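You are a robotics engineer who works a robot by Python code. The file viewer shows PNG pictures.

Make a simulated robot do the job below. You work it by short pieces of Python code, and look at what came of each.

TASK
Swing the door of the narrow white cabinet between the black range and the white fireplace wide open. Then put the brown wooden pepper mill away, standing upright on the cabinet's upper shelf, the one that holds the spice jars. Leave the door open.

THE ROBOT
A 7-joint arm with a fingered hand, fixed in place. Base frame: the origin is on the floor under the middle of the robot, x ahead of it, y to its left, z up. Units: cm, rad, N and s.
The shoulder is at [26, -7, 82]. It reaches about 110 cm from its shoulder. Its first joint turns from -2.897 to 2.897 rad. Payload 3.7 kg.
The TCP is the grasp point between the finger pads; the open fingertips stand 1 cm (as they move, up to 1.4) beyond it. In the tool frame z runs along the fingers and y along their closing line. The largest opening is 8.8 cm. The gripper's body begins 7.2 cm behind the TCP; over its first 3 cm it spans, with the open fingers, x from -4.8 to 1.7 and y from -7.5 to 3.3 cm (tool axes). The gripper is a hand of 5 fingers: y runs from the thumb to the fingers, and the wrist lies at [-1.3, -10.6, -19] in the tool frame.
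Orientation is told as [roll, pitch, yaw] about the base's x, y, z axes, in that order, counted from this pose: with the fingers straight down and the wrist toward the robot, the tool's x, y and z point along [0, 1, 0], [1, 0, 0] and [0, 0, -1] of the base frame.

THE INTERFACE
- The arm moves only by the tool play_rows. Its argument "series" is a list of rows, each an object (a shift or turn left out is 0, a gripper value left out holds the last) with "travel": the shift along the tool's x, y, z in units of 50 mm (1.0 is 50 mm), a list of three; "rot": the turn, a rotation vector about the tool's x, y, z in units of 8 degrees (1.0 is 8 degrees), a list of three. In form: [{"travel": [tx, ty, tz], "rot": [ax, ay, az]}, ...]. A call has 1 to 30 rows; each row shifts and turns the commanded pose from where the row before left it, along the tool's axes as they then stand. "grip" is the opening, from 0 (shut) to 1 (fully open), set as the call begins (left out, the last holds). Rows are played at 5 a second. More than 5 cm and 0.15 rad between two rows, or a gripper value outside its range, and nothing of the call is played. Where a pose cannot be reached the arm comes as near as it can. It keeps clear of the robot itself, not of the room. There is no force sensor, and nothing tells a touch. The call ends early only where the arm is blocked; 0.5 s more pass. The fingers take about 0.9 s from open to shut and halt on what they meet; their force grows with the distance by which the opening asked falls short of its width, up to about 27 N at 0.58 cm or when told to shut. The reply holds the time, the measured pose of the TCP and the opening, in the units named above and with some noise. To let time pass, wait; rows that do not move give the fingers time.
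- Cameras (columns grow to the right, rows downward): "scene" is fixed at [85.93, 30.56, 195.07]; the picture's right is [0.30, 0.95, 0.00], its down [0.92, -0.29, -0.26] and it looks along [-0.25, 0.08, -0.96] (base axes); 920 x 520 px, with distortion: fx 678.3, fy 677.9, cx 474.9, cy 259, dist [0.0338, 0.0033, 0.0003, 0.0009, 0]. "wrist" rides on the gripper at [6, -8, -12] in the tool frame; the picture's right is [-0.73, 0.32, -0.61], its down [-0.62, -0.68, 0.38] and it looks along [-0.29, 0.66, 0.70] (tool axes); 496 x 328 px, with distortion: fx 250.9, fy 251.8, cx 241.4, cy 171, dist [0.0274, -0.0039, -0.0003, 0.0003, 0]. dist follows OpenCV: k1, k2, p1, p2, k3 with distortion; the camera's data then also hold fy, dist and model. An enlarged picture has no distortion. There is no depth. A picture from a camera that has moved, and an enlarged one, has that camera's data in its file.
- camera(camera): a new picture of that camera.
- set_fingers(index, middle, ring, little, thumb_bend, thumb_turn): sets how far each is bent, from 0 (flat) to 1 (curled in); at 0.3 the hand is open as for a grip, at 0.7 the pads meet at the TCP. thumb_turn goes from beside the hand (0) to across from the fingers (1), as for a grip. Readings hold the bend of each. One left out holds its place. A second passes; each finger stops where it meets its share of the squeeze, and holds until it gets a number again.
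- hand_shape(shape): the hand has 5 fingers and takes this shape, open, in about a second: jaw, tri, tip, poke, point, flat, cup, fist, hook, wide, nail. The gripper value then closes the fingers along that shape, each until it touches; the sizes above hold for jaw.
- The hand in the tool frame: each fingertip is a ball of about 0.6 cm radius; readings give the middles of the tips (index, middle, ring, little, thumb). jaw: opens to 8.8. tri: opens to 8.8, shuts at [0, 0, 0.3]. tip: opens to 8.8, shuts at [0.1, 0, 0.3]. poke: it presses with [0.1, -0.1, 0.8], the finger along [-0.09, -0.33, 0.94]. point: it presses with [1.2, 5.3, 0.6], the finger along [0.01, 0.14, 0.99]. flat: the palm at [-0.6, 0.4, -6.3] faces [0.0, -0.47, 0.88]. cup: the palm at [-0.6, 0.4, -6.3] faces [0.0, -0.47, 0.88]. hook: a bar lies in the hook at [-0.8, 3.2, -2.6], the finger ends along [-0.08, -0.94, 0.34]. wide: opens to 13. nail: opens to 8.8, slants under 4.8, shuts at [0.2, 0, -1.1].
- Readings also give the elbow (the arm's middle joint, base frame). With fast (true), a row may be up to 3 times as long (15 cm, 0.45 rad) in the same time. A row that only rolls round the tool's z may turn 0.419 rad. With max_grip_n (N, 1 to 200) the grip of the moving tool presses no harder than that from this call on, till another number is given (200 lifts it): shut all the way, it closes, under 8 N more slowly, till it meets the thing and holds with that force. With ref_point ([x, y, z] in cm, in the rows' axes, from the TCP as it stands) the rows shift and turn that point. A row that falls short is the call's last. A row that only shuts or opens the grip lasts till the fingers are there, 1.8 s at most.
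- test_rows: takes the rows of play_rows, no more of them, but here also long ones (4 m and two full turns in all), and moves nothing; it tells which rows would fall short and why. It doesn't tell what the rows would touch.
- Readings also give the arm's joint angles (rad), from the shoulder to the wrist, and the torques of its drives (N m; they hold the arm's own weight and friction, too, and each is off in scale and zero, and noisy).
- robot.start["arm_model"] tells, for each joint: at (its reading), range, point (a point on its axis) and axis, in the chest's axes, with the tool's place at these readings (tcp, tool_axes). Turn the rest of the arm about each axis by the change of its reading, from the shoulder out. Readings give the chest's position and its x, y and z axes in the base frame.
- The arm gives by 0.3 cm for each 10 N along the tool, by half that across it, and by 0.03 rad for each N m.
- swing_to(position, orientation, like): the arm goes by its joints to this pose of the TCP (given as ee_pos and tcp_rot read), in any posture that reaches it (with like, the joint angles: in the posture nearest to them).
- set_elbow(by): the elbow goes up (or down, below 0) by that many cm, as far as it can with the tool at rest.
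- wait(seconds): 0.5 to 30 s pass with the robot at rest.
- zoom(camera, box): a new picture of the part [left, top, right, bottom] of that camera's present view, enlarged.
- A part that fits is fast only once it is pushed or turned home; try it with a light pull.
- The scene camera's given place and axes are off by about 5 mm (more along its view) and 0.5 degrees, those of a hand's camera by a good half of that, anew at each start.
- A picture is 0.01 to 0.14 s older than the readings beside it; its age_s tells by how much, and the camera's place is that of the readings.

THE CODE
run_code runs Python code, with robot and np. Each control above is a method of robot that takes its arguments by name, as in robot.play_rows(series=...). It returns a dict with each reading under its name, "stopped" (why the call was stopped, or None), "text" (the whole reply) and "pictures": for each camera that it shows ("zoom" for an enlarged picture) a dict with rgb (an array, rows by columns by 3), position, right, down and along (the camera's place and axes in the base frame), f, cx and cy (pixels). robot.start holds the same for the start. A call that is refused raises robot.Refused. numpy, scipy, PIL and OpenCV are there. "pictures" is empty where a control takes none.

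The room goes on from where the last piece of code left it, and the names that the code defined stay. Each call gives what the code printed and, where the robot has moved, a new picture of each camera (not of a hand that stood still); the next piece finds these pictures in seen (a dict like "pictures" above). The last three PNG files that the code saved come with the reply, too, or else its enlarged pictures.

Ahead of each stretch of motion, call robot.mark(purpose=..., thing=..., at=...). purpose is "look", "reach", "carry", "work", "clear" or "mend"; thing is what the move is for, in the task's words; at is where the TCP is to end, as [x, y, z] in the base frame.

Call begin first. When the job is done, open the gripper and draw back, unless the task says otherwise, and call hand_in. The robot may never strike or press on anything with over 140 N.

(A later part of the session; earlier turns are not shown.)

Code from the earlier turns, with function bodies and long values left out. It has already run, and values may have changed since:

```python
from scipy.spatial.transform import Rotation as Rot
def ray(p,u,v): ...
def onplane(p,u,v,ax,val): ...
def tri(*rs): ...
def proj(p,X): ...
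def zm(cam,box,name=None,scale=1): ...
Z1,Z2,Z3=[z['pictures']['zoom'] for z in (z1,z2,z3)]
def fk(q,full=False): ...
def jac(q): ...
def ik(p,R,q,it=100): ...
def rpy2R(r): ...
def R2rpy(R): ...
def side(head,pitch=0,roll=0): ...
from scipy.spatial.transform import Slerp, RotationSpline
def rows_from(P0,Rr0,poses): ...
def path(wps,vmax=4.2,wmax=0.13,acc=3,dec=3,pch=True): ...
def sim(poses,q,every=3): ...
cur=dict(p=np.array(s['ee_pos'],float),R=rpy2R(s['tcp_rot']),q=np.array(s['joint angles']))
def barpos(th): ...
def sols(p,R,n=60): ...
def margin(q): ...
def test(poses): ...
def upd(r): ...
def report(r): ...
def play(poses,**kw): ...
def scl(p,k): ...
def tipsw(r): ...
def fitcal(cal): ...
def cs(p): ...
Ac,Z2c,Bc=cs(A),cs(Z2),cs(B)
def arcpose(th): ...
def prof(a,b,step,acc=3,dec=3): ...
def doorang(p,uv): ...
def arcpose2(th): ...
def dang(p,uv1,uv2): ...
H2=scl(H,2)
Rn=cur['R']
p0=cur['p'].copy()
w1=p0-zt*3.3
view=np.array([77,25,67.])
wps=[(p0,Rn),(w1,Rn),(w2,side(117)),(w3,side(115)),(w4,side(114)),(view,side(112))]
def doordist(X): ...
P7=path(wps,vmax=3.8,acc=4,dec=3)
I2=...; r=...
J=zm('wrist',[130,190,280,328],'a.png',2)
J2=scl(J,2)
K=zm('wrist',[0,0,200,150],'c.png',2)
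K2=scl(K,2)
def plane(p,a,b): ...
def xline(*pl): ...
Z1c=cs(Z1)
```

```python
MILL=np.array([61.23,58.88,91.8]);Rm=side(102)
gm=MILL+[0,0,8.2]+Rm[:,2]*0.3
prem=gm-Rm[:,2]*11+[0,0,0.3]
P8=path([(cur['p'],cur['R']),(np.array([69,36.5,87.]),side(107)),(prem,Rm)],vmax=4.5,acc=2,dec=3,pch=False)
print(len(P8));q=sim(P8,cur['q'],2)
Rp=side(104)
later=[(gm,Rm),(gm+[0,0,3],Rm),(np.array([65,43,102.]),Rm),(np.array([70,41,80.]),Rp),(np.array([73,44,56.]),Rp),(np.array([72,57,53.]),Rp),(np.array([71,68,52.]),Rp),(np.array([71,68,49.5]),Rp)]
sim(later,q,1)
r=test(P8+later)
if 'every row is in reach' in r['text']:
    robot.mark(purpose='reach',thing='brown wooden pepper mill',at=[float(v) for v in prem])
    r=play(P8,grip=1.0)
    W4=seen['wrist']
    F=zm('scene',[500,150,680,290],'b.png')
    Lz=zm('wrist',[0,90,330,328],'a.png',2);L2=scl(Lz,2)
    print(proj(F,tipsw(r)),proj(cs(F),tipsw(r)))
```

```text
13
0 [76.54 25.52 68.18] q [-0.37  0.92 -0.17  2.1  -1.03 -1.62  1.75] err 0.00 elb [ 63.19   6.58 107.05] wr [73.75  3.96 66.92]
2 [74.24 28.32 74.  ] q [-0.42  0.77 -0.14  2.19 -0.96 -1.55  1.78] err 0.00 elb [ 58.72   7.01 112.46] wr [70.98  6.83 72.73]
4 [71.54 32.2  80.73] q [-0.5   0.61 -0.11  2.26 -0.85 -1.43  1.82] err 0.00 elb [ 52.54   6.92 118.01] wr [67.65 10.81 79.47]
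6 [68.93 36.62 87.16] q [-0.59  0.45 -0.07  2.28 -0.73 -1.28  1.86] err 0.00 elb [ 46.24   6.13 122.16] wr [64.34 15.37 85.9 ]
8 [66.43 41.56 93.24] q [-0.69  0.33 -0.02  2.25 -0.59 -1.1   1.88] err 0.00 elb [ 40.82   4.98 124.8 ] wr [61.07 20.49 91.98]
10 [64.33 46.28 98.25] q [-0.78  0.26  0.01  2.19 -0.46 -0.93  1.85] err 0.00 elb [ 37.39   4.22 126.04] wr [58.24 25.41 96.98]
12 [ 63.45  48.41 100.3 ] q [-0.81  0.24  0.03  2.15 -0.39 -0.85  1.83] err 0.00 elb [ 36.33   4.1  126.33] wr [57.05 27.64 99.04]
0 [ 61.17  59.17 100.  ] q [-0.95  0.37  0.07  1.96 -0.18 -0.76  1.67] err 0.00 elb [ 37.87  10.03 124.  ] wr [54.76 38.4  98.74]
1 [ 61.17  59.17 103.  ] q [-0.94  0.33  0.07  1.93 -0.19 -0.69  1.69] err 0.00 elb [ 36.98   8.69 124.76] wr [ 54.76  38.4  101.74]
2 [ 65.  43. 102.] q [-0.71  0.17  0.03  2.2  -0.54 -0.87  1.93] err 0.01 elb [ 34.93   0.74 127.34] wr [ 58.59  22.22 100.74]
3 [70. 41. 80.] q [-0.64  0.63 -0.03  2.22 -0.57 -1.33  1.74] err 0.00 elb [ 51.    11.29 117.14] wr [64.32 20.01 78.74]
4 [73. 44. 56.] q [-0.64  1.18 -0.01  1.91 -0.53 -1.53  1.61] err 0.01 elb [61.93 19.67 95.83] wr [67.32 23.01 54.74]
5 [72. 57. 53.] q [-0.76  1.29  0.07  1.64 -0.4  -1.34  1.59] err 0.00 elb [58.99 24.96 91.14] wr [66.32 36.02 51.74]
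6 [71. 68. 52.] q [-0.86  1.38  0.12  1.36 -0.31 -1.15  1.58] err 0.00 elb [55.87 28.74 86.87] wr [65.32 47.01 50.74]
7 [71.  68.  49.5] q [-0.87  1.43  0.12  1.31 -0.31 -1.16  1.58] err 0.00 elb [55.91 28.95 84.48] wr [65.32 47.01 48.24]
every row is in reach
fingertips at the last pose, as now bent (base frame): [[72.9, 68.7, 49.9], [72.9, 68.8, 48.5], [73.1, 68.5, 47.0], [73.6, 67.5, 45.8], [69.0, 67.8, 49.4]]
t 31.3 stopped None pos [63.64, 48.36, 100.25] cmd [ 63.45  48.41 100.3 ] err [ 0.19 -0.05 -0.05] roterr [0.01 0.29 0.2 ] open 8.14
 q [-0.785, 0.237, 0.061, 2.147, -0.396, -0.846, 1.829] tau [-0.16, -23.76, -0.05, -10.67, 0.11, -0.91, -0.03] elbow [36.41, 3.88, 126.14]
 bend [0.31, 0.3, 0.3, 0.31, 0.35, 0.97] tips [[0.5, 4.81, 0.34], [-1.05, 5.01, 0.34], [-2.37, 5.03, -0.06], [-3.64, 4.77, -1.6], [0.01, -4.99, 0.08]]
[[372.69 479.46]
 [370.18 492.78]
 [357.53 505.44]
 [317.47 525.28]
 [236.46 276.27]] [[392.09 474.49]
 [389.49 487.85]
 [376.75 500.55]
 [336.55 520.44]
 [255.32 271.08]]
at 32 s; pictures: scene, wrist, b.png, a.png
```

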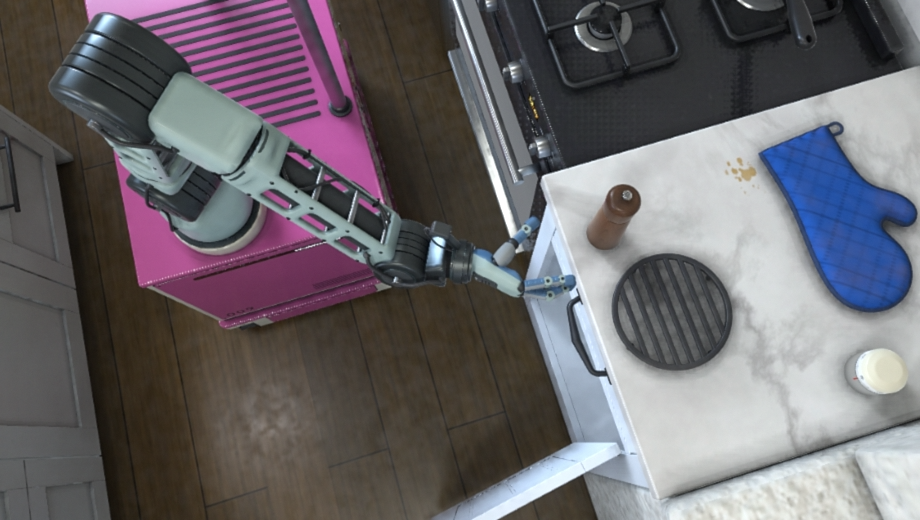

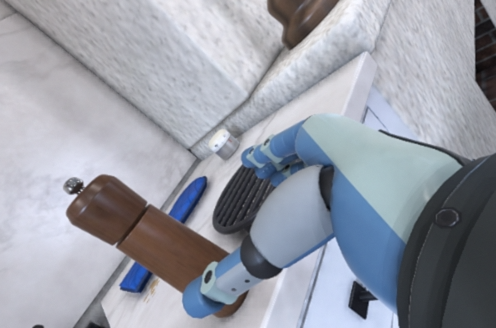

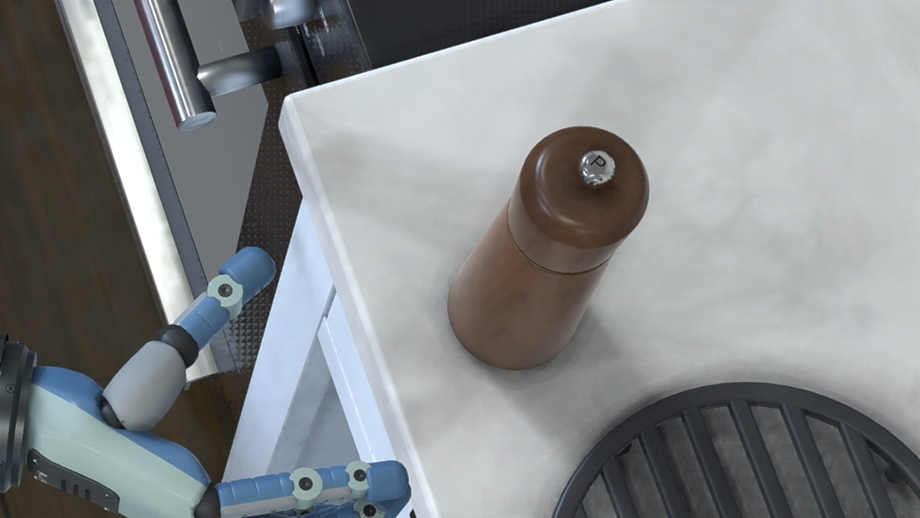

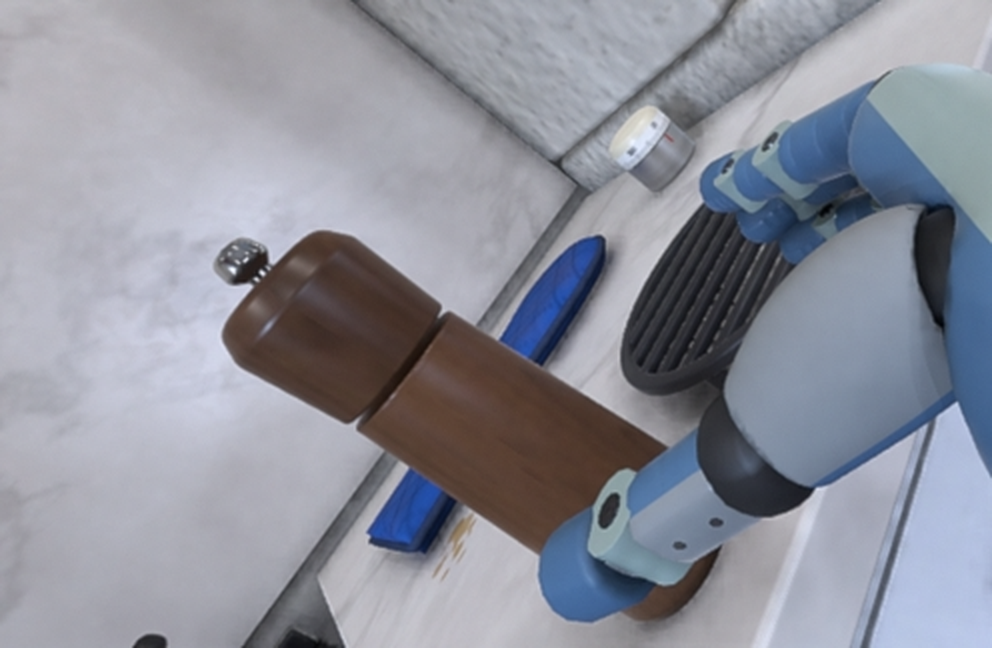

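```python
print('knob',tri(ray(L2,241,260),ray(Bc,500,147)))
for uv in [(357,428),(450,311),(540,555),(668,447),(690,597),(713,555)]:
    o,d=ray(L2,*uv);v=MILL[:2]-o[:2];dh=d[:2]/np.linalg.norm(d[:2]);t=v@dh/np.linalg.norm(d[:2])
    print(uv,'side off %.2f'%(dh[0]*v[1]-dh[1]*v[0]),'z %.2f'%(o+d*t)[2])
for uv in [(690,597),(660,616),(713,555)]:
    X=onplane(L2,*uv,2,91.8);print(X,np.linalg.norm(X[:2]-MILL[:2]))
```

```text
knob (array([ 61.38,  58.74, 109.51]), [0.0, 0.0])
(357, 428) side off -1.99 z 103.94
(450, 311) side off 2.33 z 103.91
(540, 555) side off -2.37 z 96.76
(668, 447) side off 2.79 z 94.75
(690, 597) side off -1.05 z 90.84
(713, 555) side off 0.56 z 90.77
[60.05 57.48 91.8 ] 1.8295987991668847
[59.14 58.73 91.8 ] 2.0917328360265777
[61.55 57.22 91.8 ] 1.6935213754124425
at 32 s; pictures: none, as the robot has not moved
```

```python
M=zm('wrist',[170,240,350,328],'a.png',2);M2=scl(M,2)
MILL=np.array([61.35,58.75,91.8])
def oncyl(p,uv,c,r_):
    o,d=ray(p,*uv);f=o[:2]-c[:2];a=d[:2]@d[:2];b=2*f@d[:2];cc=f@f-r_*r_
    return o+d*(-b-np.sqrt(max(b*b-4*a*cc,0)))/(2*a)
for uv in [(690,597),(660,616),(713,555)]: print(oncyl(L2,uv,MILL,2.73))
```

```text
[59.96 56.4  92.5 ]
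[59.08 57.23 92.72]
[61.36 56.02 92.58]
at 34 s; pictures: a.png
```

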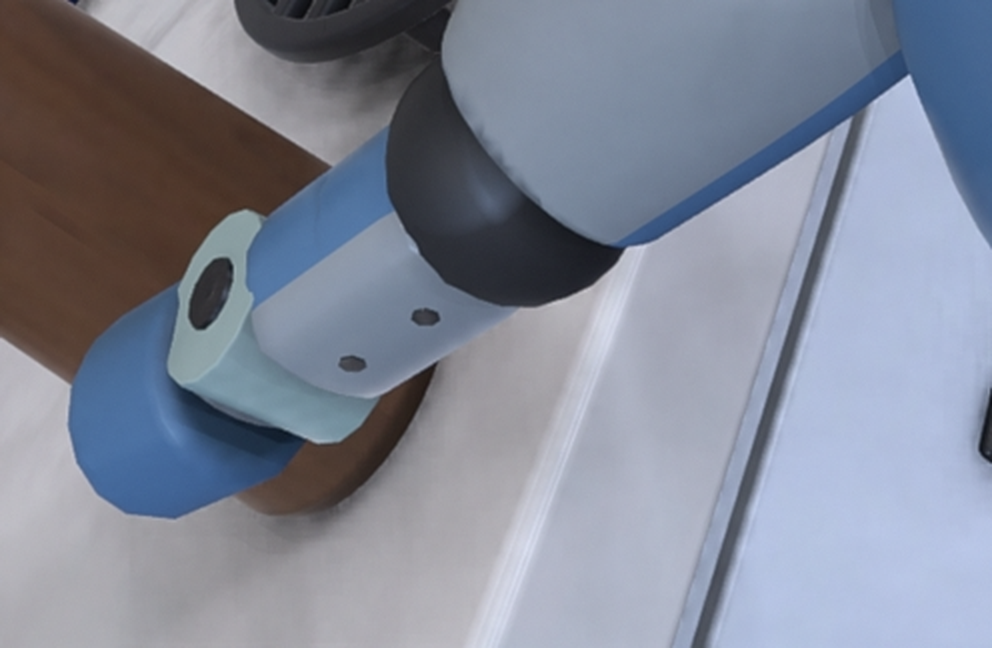

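```python
MILL=np.array([61.33,58.77,92.2])
gm=MILL+[0,0,8.3]+Rm[:,2]*0.3
P9=path([(cur['p'],cur['R']),(gm,Rm)],vmax=2.6,acc=1,dec=3)
robot.mark(purpose='reach',thing='brown wooden pepper mill',at=[float(v) for v in gm])
r=play(P9)
r=play([(gm,Rm)],grip=0.0,max_grip_n=20)
W5=seen['wrist'];rg=r
F=zm('scene',[540,170,680,280],'b.png')
N=zm('wrist',[0,40,330,328],'a.png',2);N2=scl(N,2)
```

```text
t 36.6 stopped None pos [61.44, 59.27, 100.43] cmd [ 61.27  59.06 100.5 ] err [ 0.17  0.21 -0.07] roterr [-0.1   0.27  0.2 ] open 8.14
 q [-0.946, 0.363, 0.07, 1.951, -0.188, -0.747, 1.688] tau [-0.28, -29.2, 0.46, -10.76, 0.1, -0.88, -0.05] elbow [38.07, 9.84, 124.0]
 bend [0.31, 0.3, 0.3, 0.31, 0.35, 0.97] tips [[0.5, 4.81, 0.34], [-1.05, 5.01, 0.34], [-2.37, 5.03, -0.06], [-3.64, 4.77, -1.6], [0.01, -4.99, 0.08]]
t 38.5 stopped None pos [61.47, 59.24, 100.42] cmd [ 61.27  59.06 100.5 ] err [ 0.2   0.18 -0.08] roterr [0.01 0.29 0.2 ] open 5.75
 q [-0.946, 0.363, 0.07, 1.951, -0.188, -0.747, 1.688] tau [-0.35, -28.65, 0.45, -10.9, -0.05, -0.86, -0.02] elbow [38.07, 9.84, 124.0]
 bend [0.32, 0.52, 0.51, 0.45, 0.46, 1.0] tips [[0.55, 4.68, 0.3], [-0.84, 2.64, 0.28], [-2.32, 2.7, 0.02], [-3.63, 3.45, -1.03], [0.02, -3.3, 0.26]]
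at 39 s; pictures: scene, wrist, b.png, a.png
```

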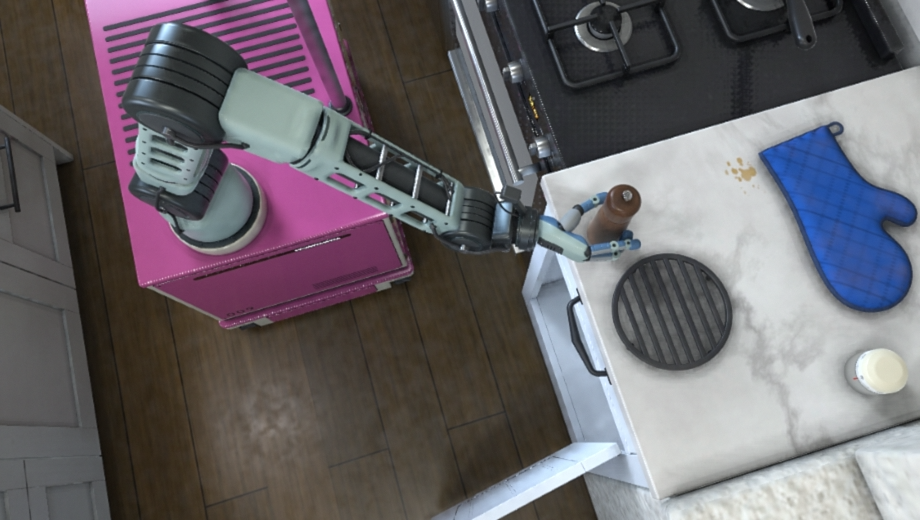

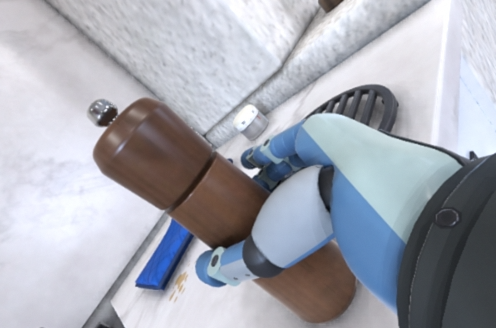

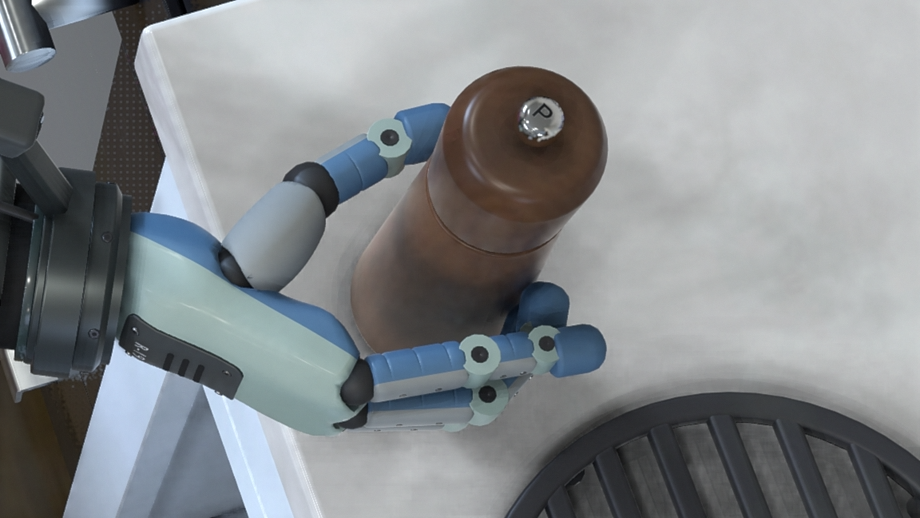

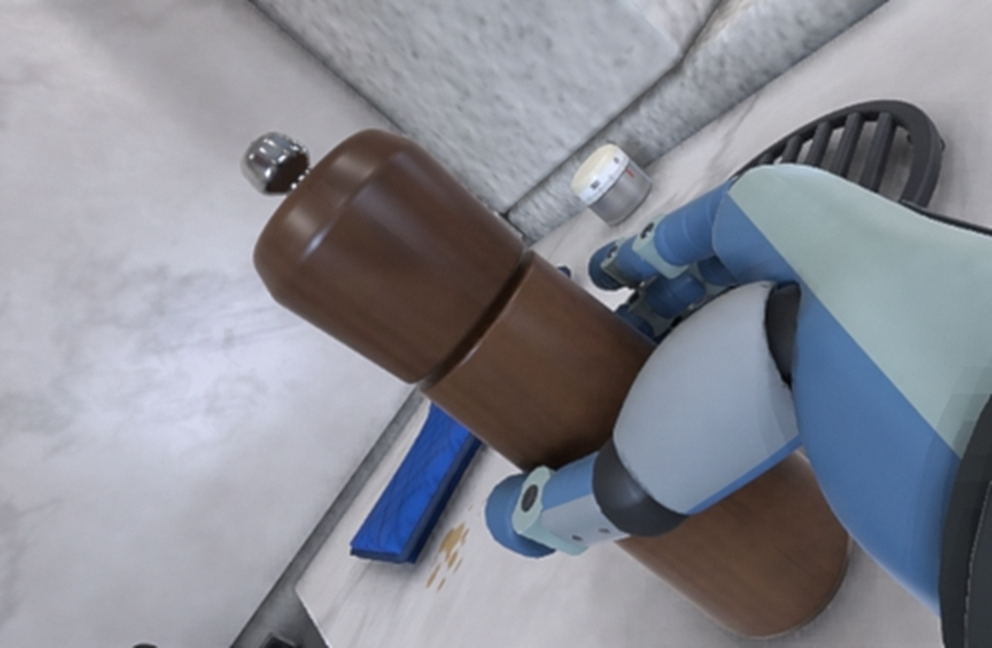

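```python
print(rg['text'])
r=robot.wait(seconds=0.5);upd(r);report(r)
print('knob',tri(ray(N2,275,163),ray(cs(F),541,119)))
```

```text
time: 38.5
ee_pos: [61.47, 59.24, 100.42]
tcp_rot: [1.572, 0.005, 0.213]
opening: 5.75
shape: jaw
bend: [0.32, 0.52, 0.51, 0.45, 0.46, 1.0]
fingertips: [[0.55, 4.68, 0.3], [-0.84, 2.64, 0.28], [-2.32, 2.7, 0.02], [-3.63, 3.45, -1.03], [0.02, -3.3, 0.26]]
joint angles: [-0.946, 0.363, 0.07, 1.951, -0.188, -0.747, 1.688]
joint torques: [-0.35, -28.65, 0.45, -10.9, -0.05, -0.86, -0.02]
elbow: [38.07, 9.84, 124.0]
joints allow a turn about the tool's z of: [0.698, -5.585]
chest position: [26.13, 0.08, 81.93]
chest axes: [[1.0, 0.0, -0.001], [0.0, 1.0, -0.0005], [0.001, 0.0005, 1.0]]
t 39.1 stopped None pos [61.29, 59.02, 100.37] cmd [ 61.27  59.06 100.5 ] err [ 0.02 -0.04 -0.13] roterr [0.03 0.18 0.2 ] open 5.08
 q [-0.946, 0.363, 0.07, 1.951, -0.187, -0.747, 1.688] tau [0.39, -28.15, -0.1, -10.03, 0.06, -0.43, -0.07] elbow [37.87, 9.63, 124.35]
 bend [0.4, 0.48, 0.47, 0.46, 0.54, 0.99] tips [[0.51, 3.53, 0.64], [-0.93, 2.96, 0.35], [-2.3, 3.23, 0.02], [-3.56, 3.34, -0.97], [0.23, -2.16, 0.2]]
knob (array([ 61.37,  58.76, 109.62]), [0.02, 0.02])
at 39 s; pictures: scene, wrist
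```

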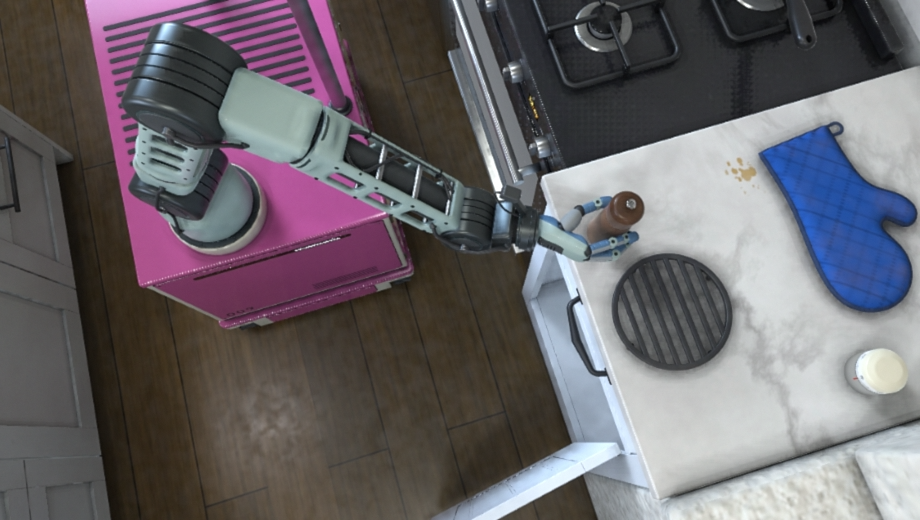

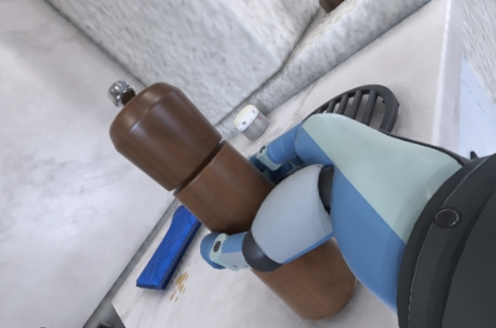

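```python
r=robot.wait(seconds=0.5);upd(r);report(r)
F=zm('scene',[540,170,680,280],'b.png')
N=zm('wrist',[40,60,400,328],'a.png',2);N2=scl(N,2)
```

```text
t 39.6 stopped None pos [61.32, 59.02, 100.35] cmd [ 61.27  59.06 100.5 ] err [ 0.05 -0.04 -0.15] roterr [0.1  0.14 0.26] open 4.43
 q [-0.946, 0.363, 0.068, 1.951, -0.188, -0.749, 1.686] tau [-0.17, -27.25, 0.35, -9.8, 0.0, -0.46, -0.02] elbow [37.81, 9.83, 124.11]
 bend [0.47, 0.5, 0.49, 0.46, 0.55, 0.99] tips [[0.49, 2.94, 0.47], [-0.9, 2.75, 0.46], [-2.3, 2.92, -0.04], [-3.56, 3.43, -1.03], [0.23, -2.39, 0.16]]
at 40 s; pictures: scene, wrist, b.png, a.png
```

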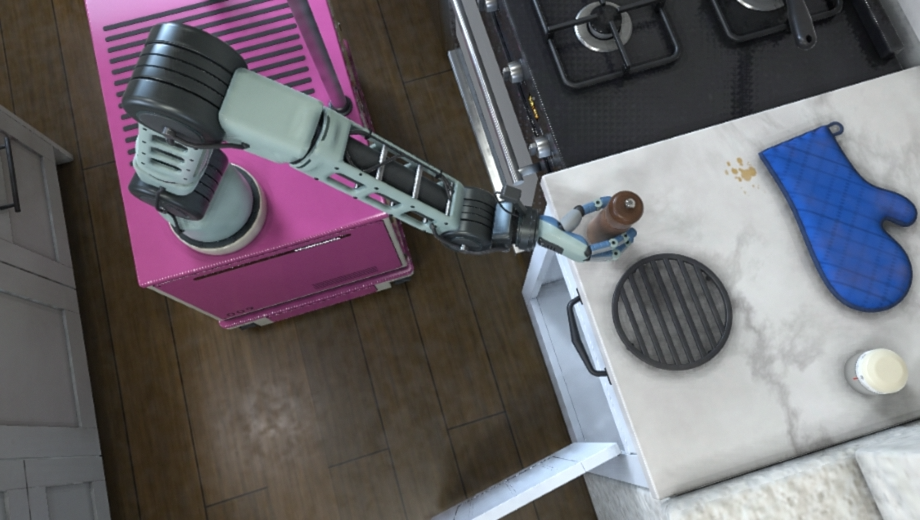

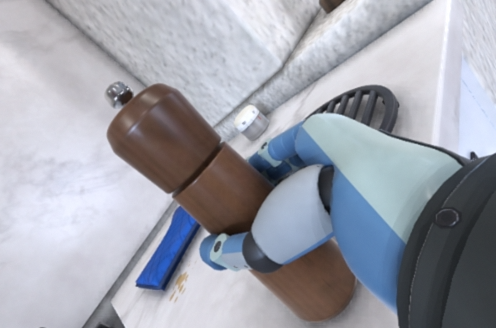

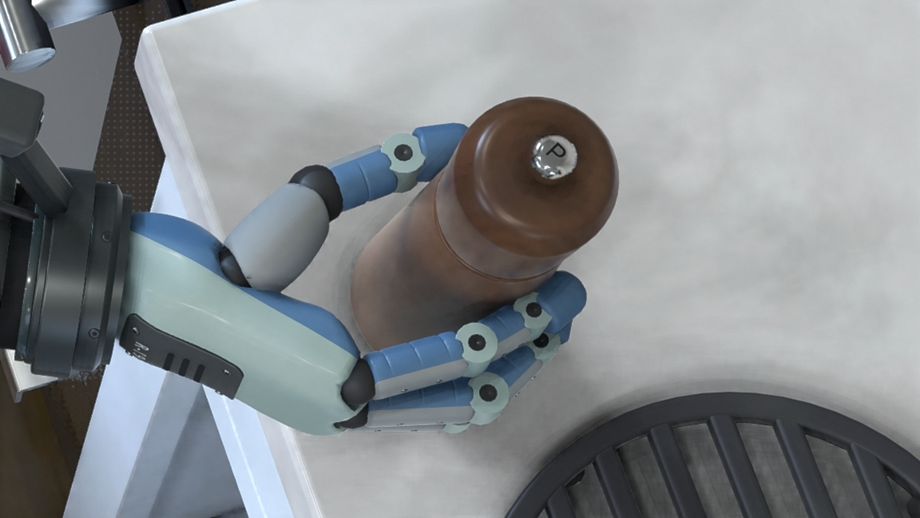

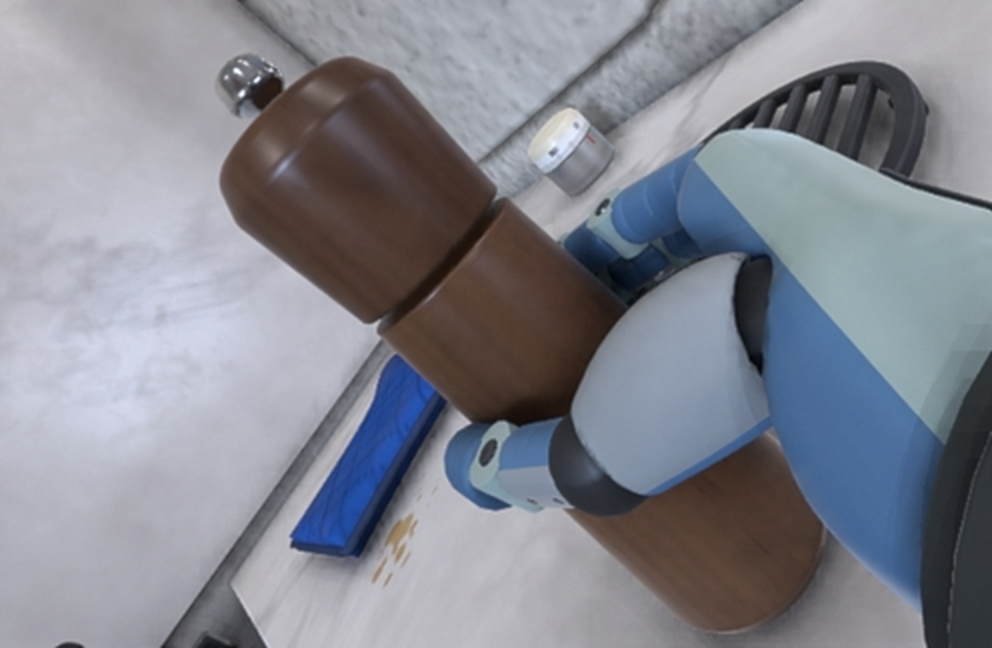

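```python
kn=tri(ray(N2,250,86),ray(cs(F),554,157));print('knob',kn, 'tool',cur['mR'].T@(kn[0]-cur['mp']))
lift=gm+np.array([0.1,-0.5,3.0])
robot.mark(purpose='carry',thing='brown wooden pepper mill',at=[float(v) for v in lift])
r=play([(gm+(lift-gm)*k,Rm) for k in (0.2,0.55,0.85,1.0)])
F=zm('scene',[540,160,680,270],'b.png')
N=zm('wrist',[40,60,400,328],'a.png',2);N2=scl(N,2)
```

```text
knob (array([ 62.52,  58.72, 109.6 ]), [0.04, 0.04]) tool [ 9.25  1.09 -0.52]
t 40.8 stopped None pos [61.42, 58.57, 103.4] cmd [ 61.37  58.56 103.5 ] err [ 0.05  0.01 -0.1 ] roterr [-0.04  0.23  0.26] open 4.37
 q [-0.929, 0.319, 0.082, 1.932, -0.209, -0.684, 1.712] tau [-0.98, -30.06, 0.49, -12.03, 0.14, -1.34, 0.01] elbow [36.95, 8.16, 125.25]
 bend [0.47, 0.5, 0.49, 0.46, 0.55, 1.0] tips [[0.49, 2.94, 0.47], [-0.9, 2.75, 0.46], [-2.29, 3.03, 0.02], [-3.56, 3.43, -1.03], [0.02, -2.35, 0.26]]
at 41 s; pictures: scene, wrist, b.png, a.png
```

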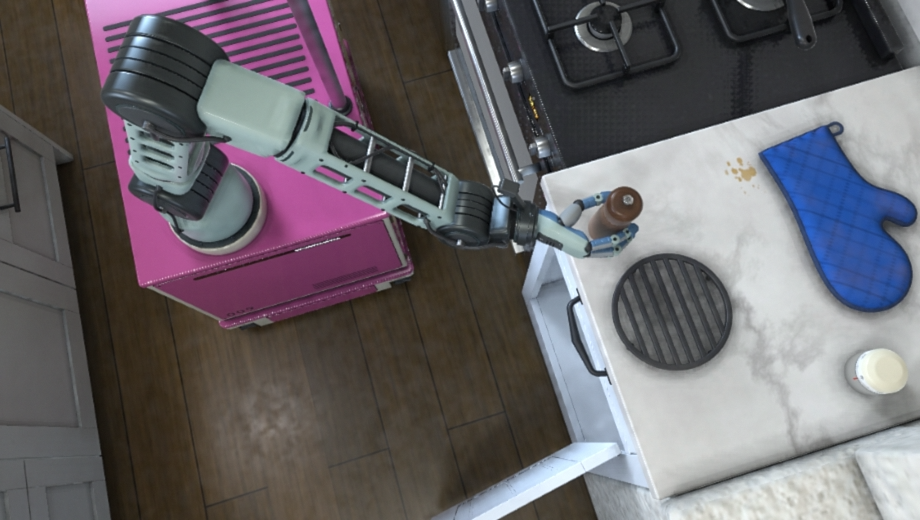

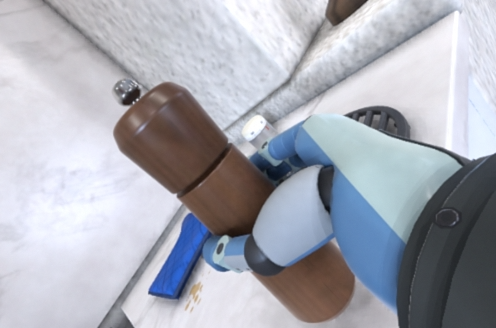

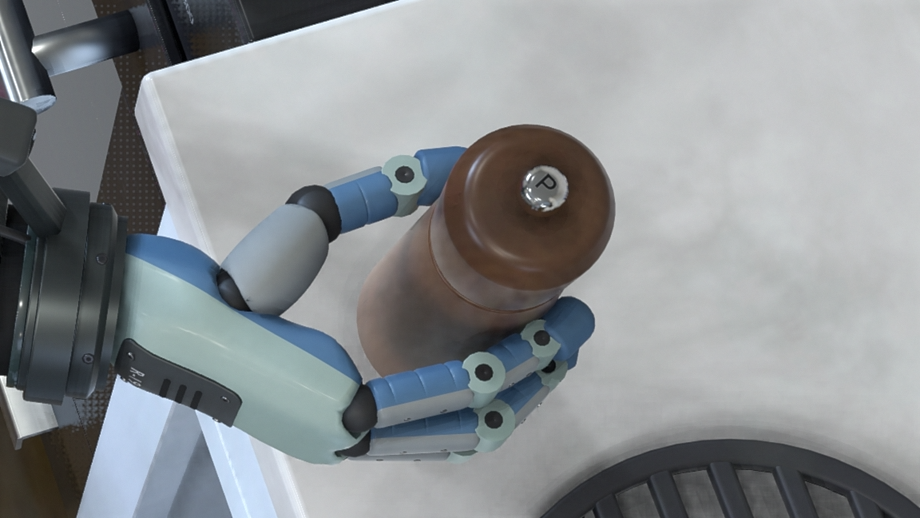

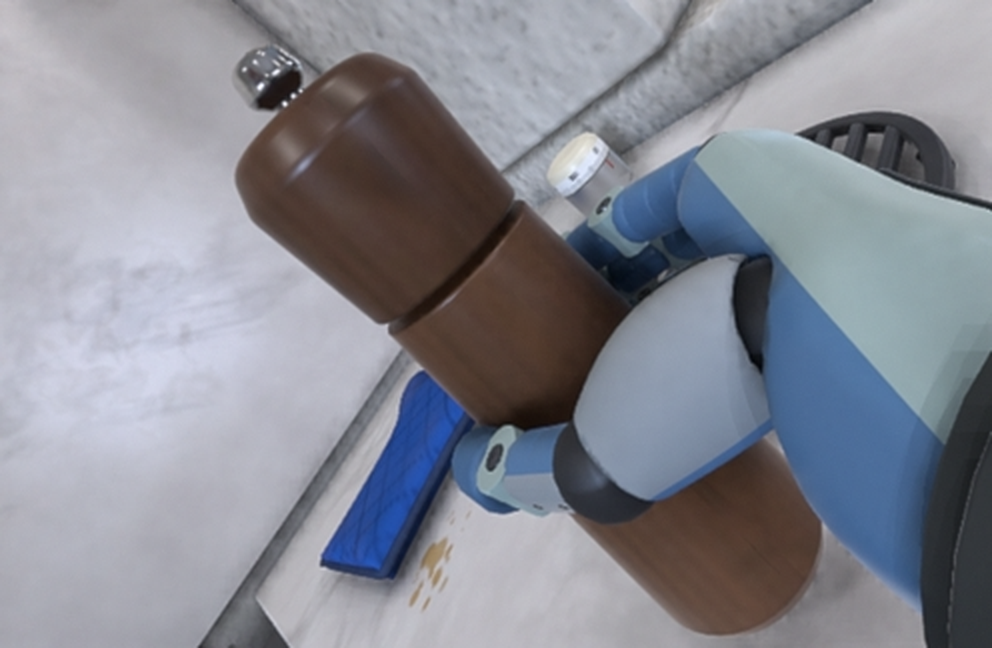

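```python
from scipy.optimize import least_squares
def fitmill(pw,knuv,ps,ksuv,baseuv,r):
    kn,e=tri(ray(pw,*knuv),ray(cs(ps),*ksuv))
    def res(x):
        a=np.array([x[0],x[1],1.]);a/=np.linalg.norm(a);b=kn-a*x[2];out=[]
        for uv in baseuv:
            o,d=ray(pw,*uv);X=o+d*((b-o)@a)/(d@a);out.append((np.linalg.norm(X-b)-2.73)/0.05)
        return np.r_[out,(x[2]-17.15)/0.1]
    so=least_squares(res,[0,0,17.2]);x=so.x;a=np.array([x[0],x[1],1.]);a/=np.linalg.norm(a)
    Rr=rpy2R(r['tcp_rot']);pp=np.array(r['ee_pos'])
    print('knob',kn,e,'len',x[2],'lean deg',np.degrees(a[:2]),'base',kn-a*x[2],'res',so.fun)
    print('tool: knob',Rr.T@(kn-pp),'base',Rr.T@(kn-a*x[2]-pp))
    return Rr.T@a,Rr.T@(kn-a*x[2]-pp)
at_,bt_=fitmill(N2,(269,78),F,(545,188),[(690,628),(720,634),(760,626),(795,598),(818,555),(822,530)],r)
```

```text
knob [ 62.79  57.72 112.42] [0.04, 0.04] len 17.143661703435754 lean deg [ 4.29 -4.59] base [61.5  59.09 95.38] res [ 0.38 -0.45  0.14 -0.06 -0.03  0.17 -0.06]
tool: knob [ 9.02  1.12 -1.12] base [-8.02  0.22  0.49]
at 41 s; pictures: none, as the robot has not moved
```

```python
def upright(head,a_t):
    R=side(head);a=R@a_t;v=np.cross(a,[0,0,1.]);ang=np.arcsin(np.linalg.norm(v))
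    return Rot.from_rotvec(v/np.linalg.norm(v)*ang).as_matrix()@R
Rp=upright(104,at_)
front=np.array([72.5,47.5,53.5])
Rmid=(Rot.from_matrix(Rm)*Rot.from_rotvec(0.5*Rot.from_matrix(Rm.T@Rp).as_rotvec())).as_matrix()
P10=path([(cur['p'],cur['R']),(np.array([63.3,50.5,104.2]),Rm),(np.array([66,43.5,99.]),Rmid),(np.array([69.5,41.8,82.]),Rp),(np.array([72,42.8,63.]),Rp),(front,Rp)],vmax=3.8,acc=3,dec=3)
print(len(P10));q=sim(P10,cur['q'],2)
r=test(P10+[(np.array([71,68,52.5]),Rp),(np.array([71,68,49.]),Rp)])
if 'every row is in reach' in r['text']:
    robot.mark(purpose='carry',thing='brown wooden pepper mill',at=[float(v) for v in front])
    r=play(P10)
    W6=seen['wrist']
    c=proj(seen['scene'],cur['p'])[0]
    F=zm('scene',[int(c[0]-70),int(c[1]-55),int(c[0]+70),int(c[1]+55)],'b.png')
    N=zm('wrist',[40,60,400,328],'a.png',2);N2=scl(N,2)
```

```text
21
0 [ 61.54  57.69 103.69] q [-0.92  0.31  0.08  1.95 -0.22 -0.69  1.72] err 0.00 elb [ 36.66   7.49 125.26] wr [ 55.13  36.92 102.42]
2 [ 62.52  53.3  104.16] q [-0.86  0.24  0.07  2.02 -0.32 -0.72  1.79] err 0.00 elb [ 35.83   4.76 126.27] wr [ 56.12  32.53 102.9 ]
4 [ 64.52  46.66 102.71] q [-0.76  0.19  0.04  2.13 -0.48 -0.81  1.89] err 0.00 elb [ 35.4    2.07 126.99] wr [ 58.25  25.83 101.65]
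6 [66.6  43.06 97.06] q [-0.7   0.26  0.    2.2  -0.57 -0.95  1.86] err 0.00 elb [ 38.27   3.24 126.04] wr [60.66 22.11 96.53]
8 [68.14 42.14 90.03] q [-0.67  0.39 -0.02  2.23 -0.58 -1.08  1.77] err 0.00 elb [ 42.98   6.45 123.54] wr [62.41 21.13 89.84]
10 [69.36 41.8  82.89] q [-0.66  0.54 -0.03  2.22 -0.57 -1.21  1.69] err 0.00 elb [ 47.96   9.9  119.77] wr [63.72 20.77 82.87]
12 [70.49 41.91 75.73] q [-0.65  0.71 -0.03  2.18 -0.56 -1.32  1.62] err 0.00 elb [ 52.74  13.2  114.73] wr [64.85 20.88 75.71]
14 [71.47 42.3  68.55] q [-0.65  0.87 -0.03  2.12 -0.55 -1.41  1.57] err 0.00 elb [ 56.79  16.02 108.77] wr [65.83 21.26 68.53]
16 [72.11 43.12 61.39] q [-0.65  1.04 -0.03  2.02 -0.54 -1.47  1.54] err 0.00 elb [ 59.78  18.37 102.23] wr [66.48 22.09 61.36]
18 [72.43 45.98 55.75] q [-0.67  1.16 -0.01  1.9  -0.5  -1.46  1.52] err 0.00 elb [60.87 20.63 96.66] wr [66.8  24.94 55.73]
20 [72.5 47.5 53.5] q [-0.68  1.22  0.    1.84 -0.49 -1.45  1.51] err 0.00 elb [61.01 21.56 94.34] wr [66.87 26.46 53.48]
every row is in reach
fingertips at the last pose, as now bent (base frame): [[73.7, 69.2, 49.5], [73.7, 69.0, 48.1], [74.1, 68.5, 46.8], [74.8, 67.5, 45.6], [68.8, 67.6, 48.8]]
t 45.6 stopped None pos [72.51, 47.45, 53.42] cmd [72.5 47.5 53.5] err [ 0.01 -0.05 -0.08] roterr [-0.25 -0.06 -0.23] open 4.34
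 q [-0.7, 1.211, -0.016, 1.85, -0.471, -1.461, 1.518] tau [0.35, -45.02, 0.31, -4.09, 0.09, -1.36, 0.0] elbow [60.64, 21.87, 94.27]
 bend [0.49, 0.51, 0.5, 0.46, 0.55, 1.0] tips [[0.54, 2.82, 0.49], [-0.96, 2.75, 0.25], [-2.24, 2.89, 0.04], [-3.56, 3.43, -1.03], [0.08, -2.42, 0.16]]
at 46 s; pictures: scene, wrist, b.png, a.png
```

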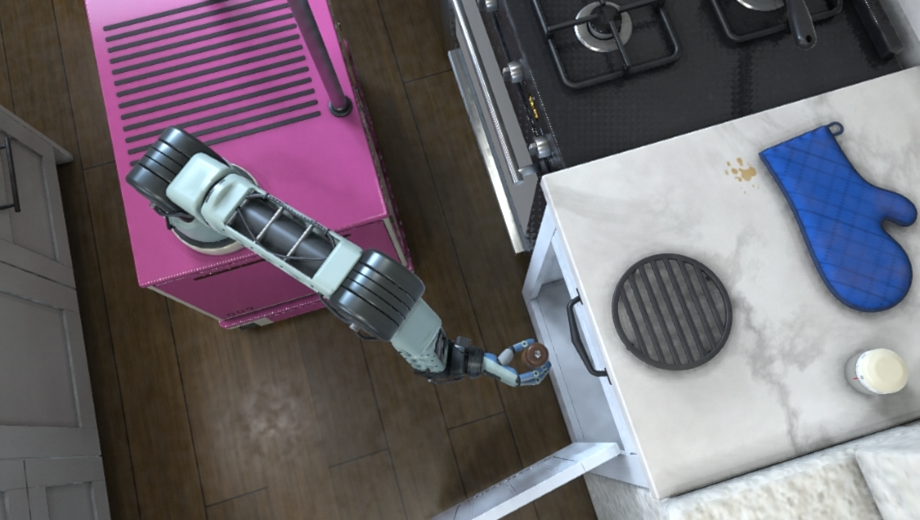

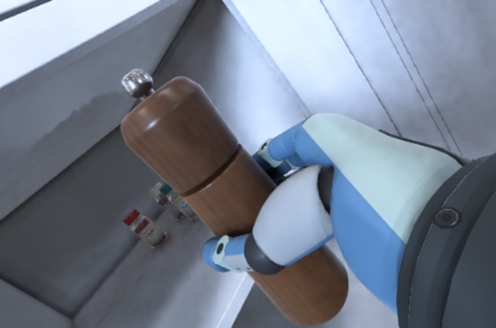

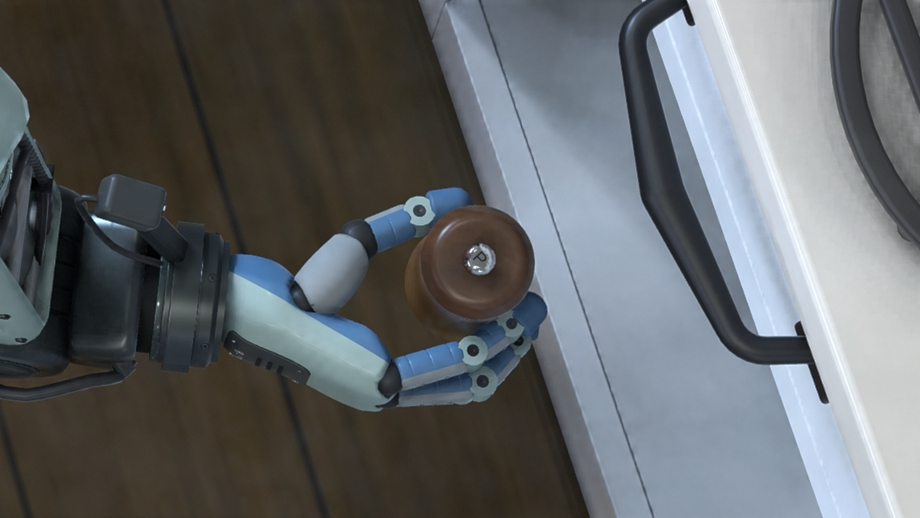

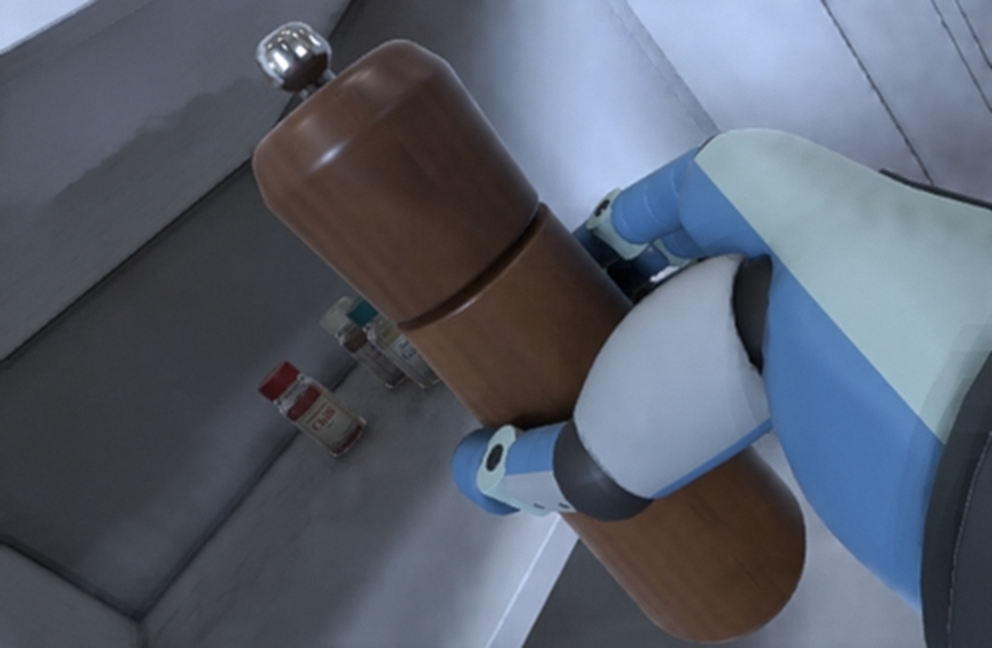

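```python
at2,bt2=fitmill(N2,(294,56),F,(480,259),[(670,633),(710,642),(750,633),(782,606),(801,572),(805,535)],r)
print('back left',tri(ray(H2,338,559),ray(J2,213,515),ray(N2,141,620)))
print('chili cap',tri(ray(H2,414,338),ray(J2,360,217),ray(N2,279,381)))
print('front top edge',xline(plane(H2,(650,432),(492,647)),plane(J2,(739,362),(586,647)),plane(N2,(560,517),(488,647))))
print('front top edge 2',xline(plane(H2,(650,432),(492,647)),plane(N2,(560,517),(488,647))))
print('front bottom edge',xline(plane(H2,(677,451),(535,647)),plane(J2,(769,373),(624,647)),plane(N2,(579,540),(523,647))))
```

```text
knob [73.36 46.24 62.4 ] [0.08, 0.08] len 17.15883698449481 lean deg [ 1.9  -5.14] base [72.79 47.78 45.32] res [ 0.   -0.47  0.44  0.07  0.08 -0.29  0.09]
tool: knob [ 8.76  1.   -2.25] base [-8.05 -0.08  1.05]
back left (array([ 51.13, 117.73,  41.32]), [0.09, 0.08, 0.08])
chili cap (array([75.68, 99.33, 50.33]), [0.03, 0.06, 0.07])
front top edge (array([61.7 , 40.77]), [np.float64(-0.009), np.float64(-0.011), np.float64(0.001)])
front top edge 2 (array([61.67, 40.78]), [np.float64(-0.009), np.float64(0.001)])
front bottom edge (array([61.82, 38.95]), [np.float64(-0.009), np.float64(-0.008), np.float64(-0.001)])
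at 46 s; pictures: none, as the robot has not moved
```

```python
Rq=upright(104,at2)
def tcp_for(base,R,bt): return np.array(base,float)-R@bt
Rmid=(Rot.from_matrix(Rp)*Rot.from_rotvec(0.6*Rot.from_matrix(Rp.T@Rq).as_rotvec())).as_matrix()
SPOT=np.array([71.0,70.0,40.9])
P11=path([(cur['p'],cur['R']),(tcp_for([72.2,57,44.3],Rmid,bt2),Rmid),(tcp_for([71.3,67,43.4],Rq,bt2),Rq),(tcp_for(SPOT+[0,0,0.7],Rq,bt2),Rq)],vmax=3.0,acc=2,dec=4)
print(len(P11));q=sim(P11,cur['q'],2)
print('cam',P11[-1][0]+Rq@[6,-8,-12])
r=test(P11)
if 'every row is in reach' in r['text']:
    robot.mark(purpose='carry',thing='brown wooden pepper mill',at=[float(v) for v in P11[-1][0]])
    r=play(P11)
    W7=seen['wrist']
    O=zm('wrist',[40,60,400,328],'a.png',2);O2=scl(O,2)
```

```text
11
0 [72.43 48.47 53.38] q [-0.71  1.22 -0.01  1.83 -0.46 -1.44  1.52] err 0.00 elb [60.31 22.44 94.24] wr [66.8  27.44 53.48]
2 [72.07 53.35 52.8 ] q [-0.76  1.23  0.01  1.74 -0.41 -1.34  1.5 ] err 0.00 elb [58.75 24.41 93.57] wr [66.42 32.33 53.48]
4 [71.58 59.21 52.23] q [-0.82  1.26  0.03  1.62 -0.35 -1.22  1.48] err 0.00 elb [56.92 26.62 92.37] wr [65.9  38.22 53.47]
6 [70.99 65.07 51.82] q [-0.88  1.29  0.05  1.49 -0.29 -1.1   1.46] err 0.00 elb [55.08 28.66 90.73] wr [65.29 44.12 53.51]
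8 [70.6  68.99 50.75] q [-0.92  1.35  0.06  1.37 -0.26 -1.03  1.45] err 0.00 elb [54.02 29.99 88.34] wr [64.89 48.05 52.51]
10 [70.45 70.4  49.69] q [-0.93  1.38  0.06  1.31 -0.25 -1.    1.45] err 0.01 elb [53.65 30.5  86.75] wr [64.74 49.45 51.45]
cam [64.85 58.01 57.37]
every row is in reach
fingertips at the last pose, as now bent (base frame): [[73.0, 71.6, 50.2], [73.1, 71.1, 48.8], [73.5, 70.7, 47.5], [74.4, 69.6, 46.5], [68.1, 70.0, 49.4]]
t 48.8 stopped None pos [70.41, 70.41, 49.67] cmd [70.45 70.4  49.69] err [-0.04  0.01 -0.02] roterr [-0.22  0.03 -0.09] open 3.21
 q [-0.922, 1.375, 0.077, 1.316, -0.251, -0.998, 1.436] tau [-0.06, -51.23, 0.98, -8.26, 0.02, -1.26, 0.02] elbow [53.92, 30.27, 86.99]
 bend [0.49, 0.52, 0.5, 0.46, 0.55, 1.0] tips [[0.54, 2.82, 0.49], [-0.96, 2.58, 0.35], [-2.25, 2.81, 0.03], [-3.56, 3.43, -1.03], [0.06, -2.35, 0.24]]
at 49 s; pictures: scene, wrist, a.png
```

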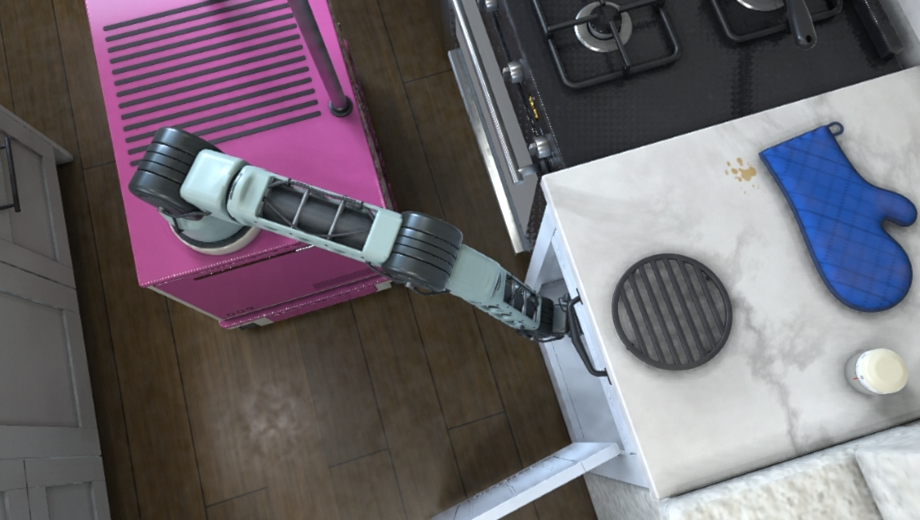

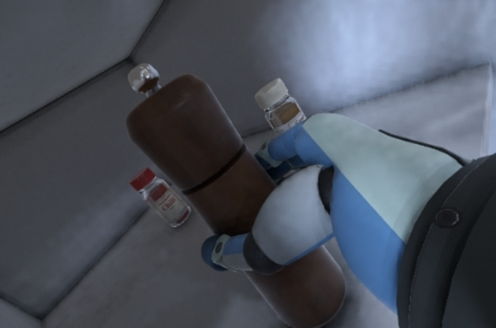

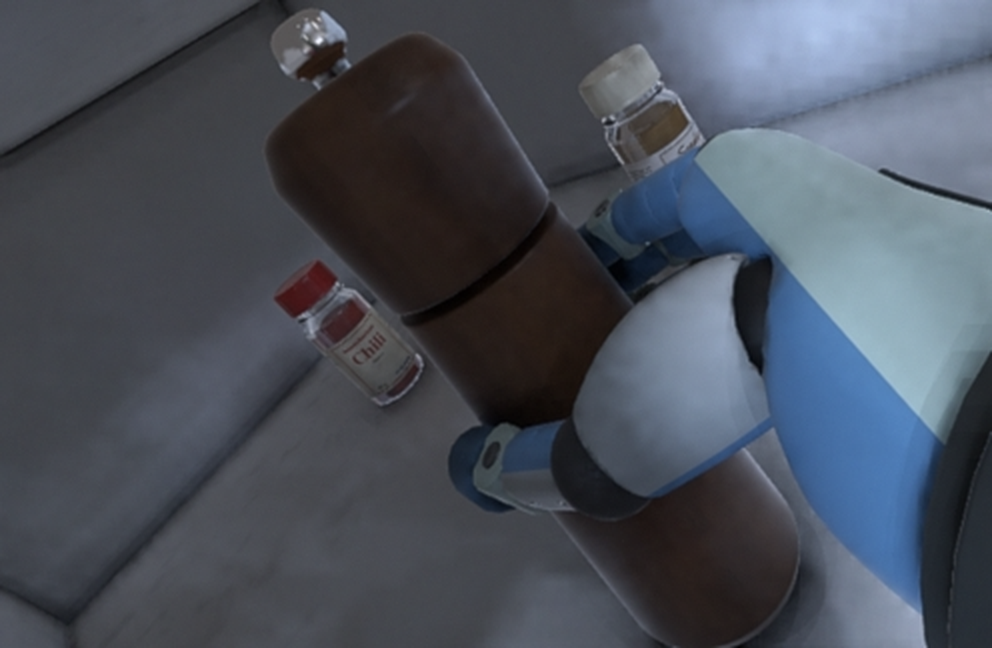

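```python
def fitmill1(pw,knuv,baseuv,r,ky=0.95):
    Rr=rpy2R(r['tcp_rot']);pp=np.array(r['ee_pos']);o,d=ray(pw,*knuv)
    kn=o+d*(ky-(o-pp)@Rr[:,1])/(d@Rr[:,1])
    def res(x):
        a=np.array([x[0],x[1],1.]);a/=np.linalg.norm(a);b=kn-a*17.15;out=[]
        for uv in baseuv:
            o,d=ray(pw,*uv);X=o+d*((b-o)@a)/(d@a);out.append((np.linalg.norm(X-b)-2.73)/0.05)
        return out
    so=least_squares(res,[0,0]);x=so.x;a=np.array([x[0],x[1],1.]);a/=np.linalg.norm(a)
    print('knob',kn,'lean',np.degrees(a[:2]),'base',kn-a*17.15,so.fun,'tool knob',Rr.T@(kn-pp),'base',Rr.T@(kn-a*17.15-pp))
    return Rr.T@a,Rr.T@(kn-a*17.15-pp)
bu=[(660,643),(745,642),(775,616),(795,580),(800,545)]
for ky in (0.8,1.1,0.95): at3,bt3=fitmill1(O2,(309,45),bu,r,ky)
print('chili',tri(ray(H2,414,338),ray(J2,360,217),ray(N2,279,381),ray(O2,306,289)))
print('back left',tri(ray(H2,338,559),ray(J2,213,515),ray(N2,141,620),ray(O2,70,622)))
print('chili base front',tri(ray(O2,408,388),ray(J2,465,293),ray(N2,355,445)))
```

```text
knob [70.95 69.27 58.75] lean [ 0.84 -2.7 ] base [70.7  70.08 41.62] [ 0.58 -0.11 -0.59 -0.13  0.84] tool knob [ 8.62  0.8  -2.99] base [-7.97 -0.29  1.2 ]
knob [71.17 69.65 58.79] lean [ 1.64 -1.25] base [70.67 70.03 41.65] [ 0.32  0.06 -0.42 -0.17  0.58] tool knob [ 8.71  1.1  -2.68] base [-7.95 -0.33  1.15]
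knob [71.06 69.46 58.77] lean [ 1.24 -1.98] base [70.69 70.06 41.63] [ 0.45 -0.03 -0.51 -0.15  0.71] tool knob [ 8.67  0.95 -2.84] base [-7.96 -0.31  1.17]
chili (array([75.71, 99.14, 50.37]), [0.05, 0.03, 0.1, 0.08])
back left (array([ 51.13, 117.81,  41.35]), [0.04, 0.13, 0.1, 0.15])
chili base front (array([75.41, 97.8 , 40.89]), [0.13, 0.09, 0.21])
at 49 s; pictures: none, as the robot has not moved
```

```python
Rr_=upright(104,at3)
tgt=tcp_for([70.7,70.06,40.75],Rr_,bt3)
sl=Slerp([0,1],Rot.from_matrix([cur['R'],Rr_]))
P12=[(cur['p']+(tgt-cur['p'])*k,sl(min(1,k*1.3)).as_matrix()) for k in (0.35,0.7,0.9,1.0)]
robot.mark(purpose='carry',thing='brown wooden pepper mill',at=[float(v) for v in tgt])
r=play(P12)
O=zm('wrist',[40,60,400,328],'a.png',2);O2=scl(O,2)
```

```text
t 50.0 stopped None pos [70.45, 70.84, 49.06] cmd [70.25 70.69 48.76] err [0.2  0.15 0.3 ] roterr [ 0.17 -0.23 -0.05] open 3.27
 q [-0.934, 1.377, 0.065, 1.307, -0.237, -0.974, 1.405] tau [0.49, -39.44, -0.1, -4.28, 0.02, 0.89, -0.17] elbow [53.58, 30.48, 86.85]
 bend [0.49, 0.52, 0.51, 0.46, 0.55, 0.99] tips [[0.54, 2.82, 0.49], [-0.96, 2.58, 0.35], [-2.25, 2.81, 0.03], [-3.56, 3.43, -1.03], [0.23, -2.3, 0.22]]
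at 50 s; pictures: scene, wrist, a.png
```

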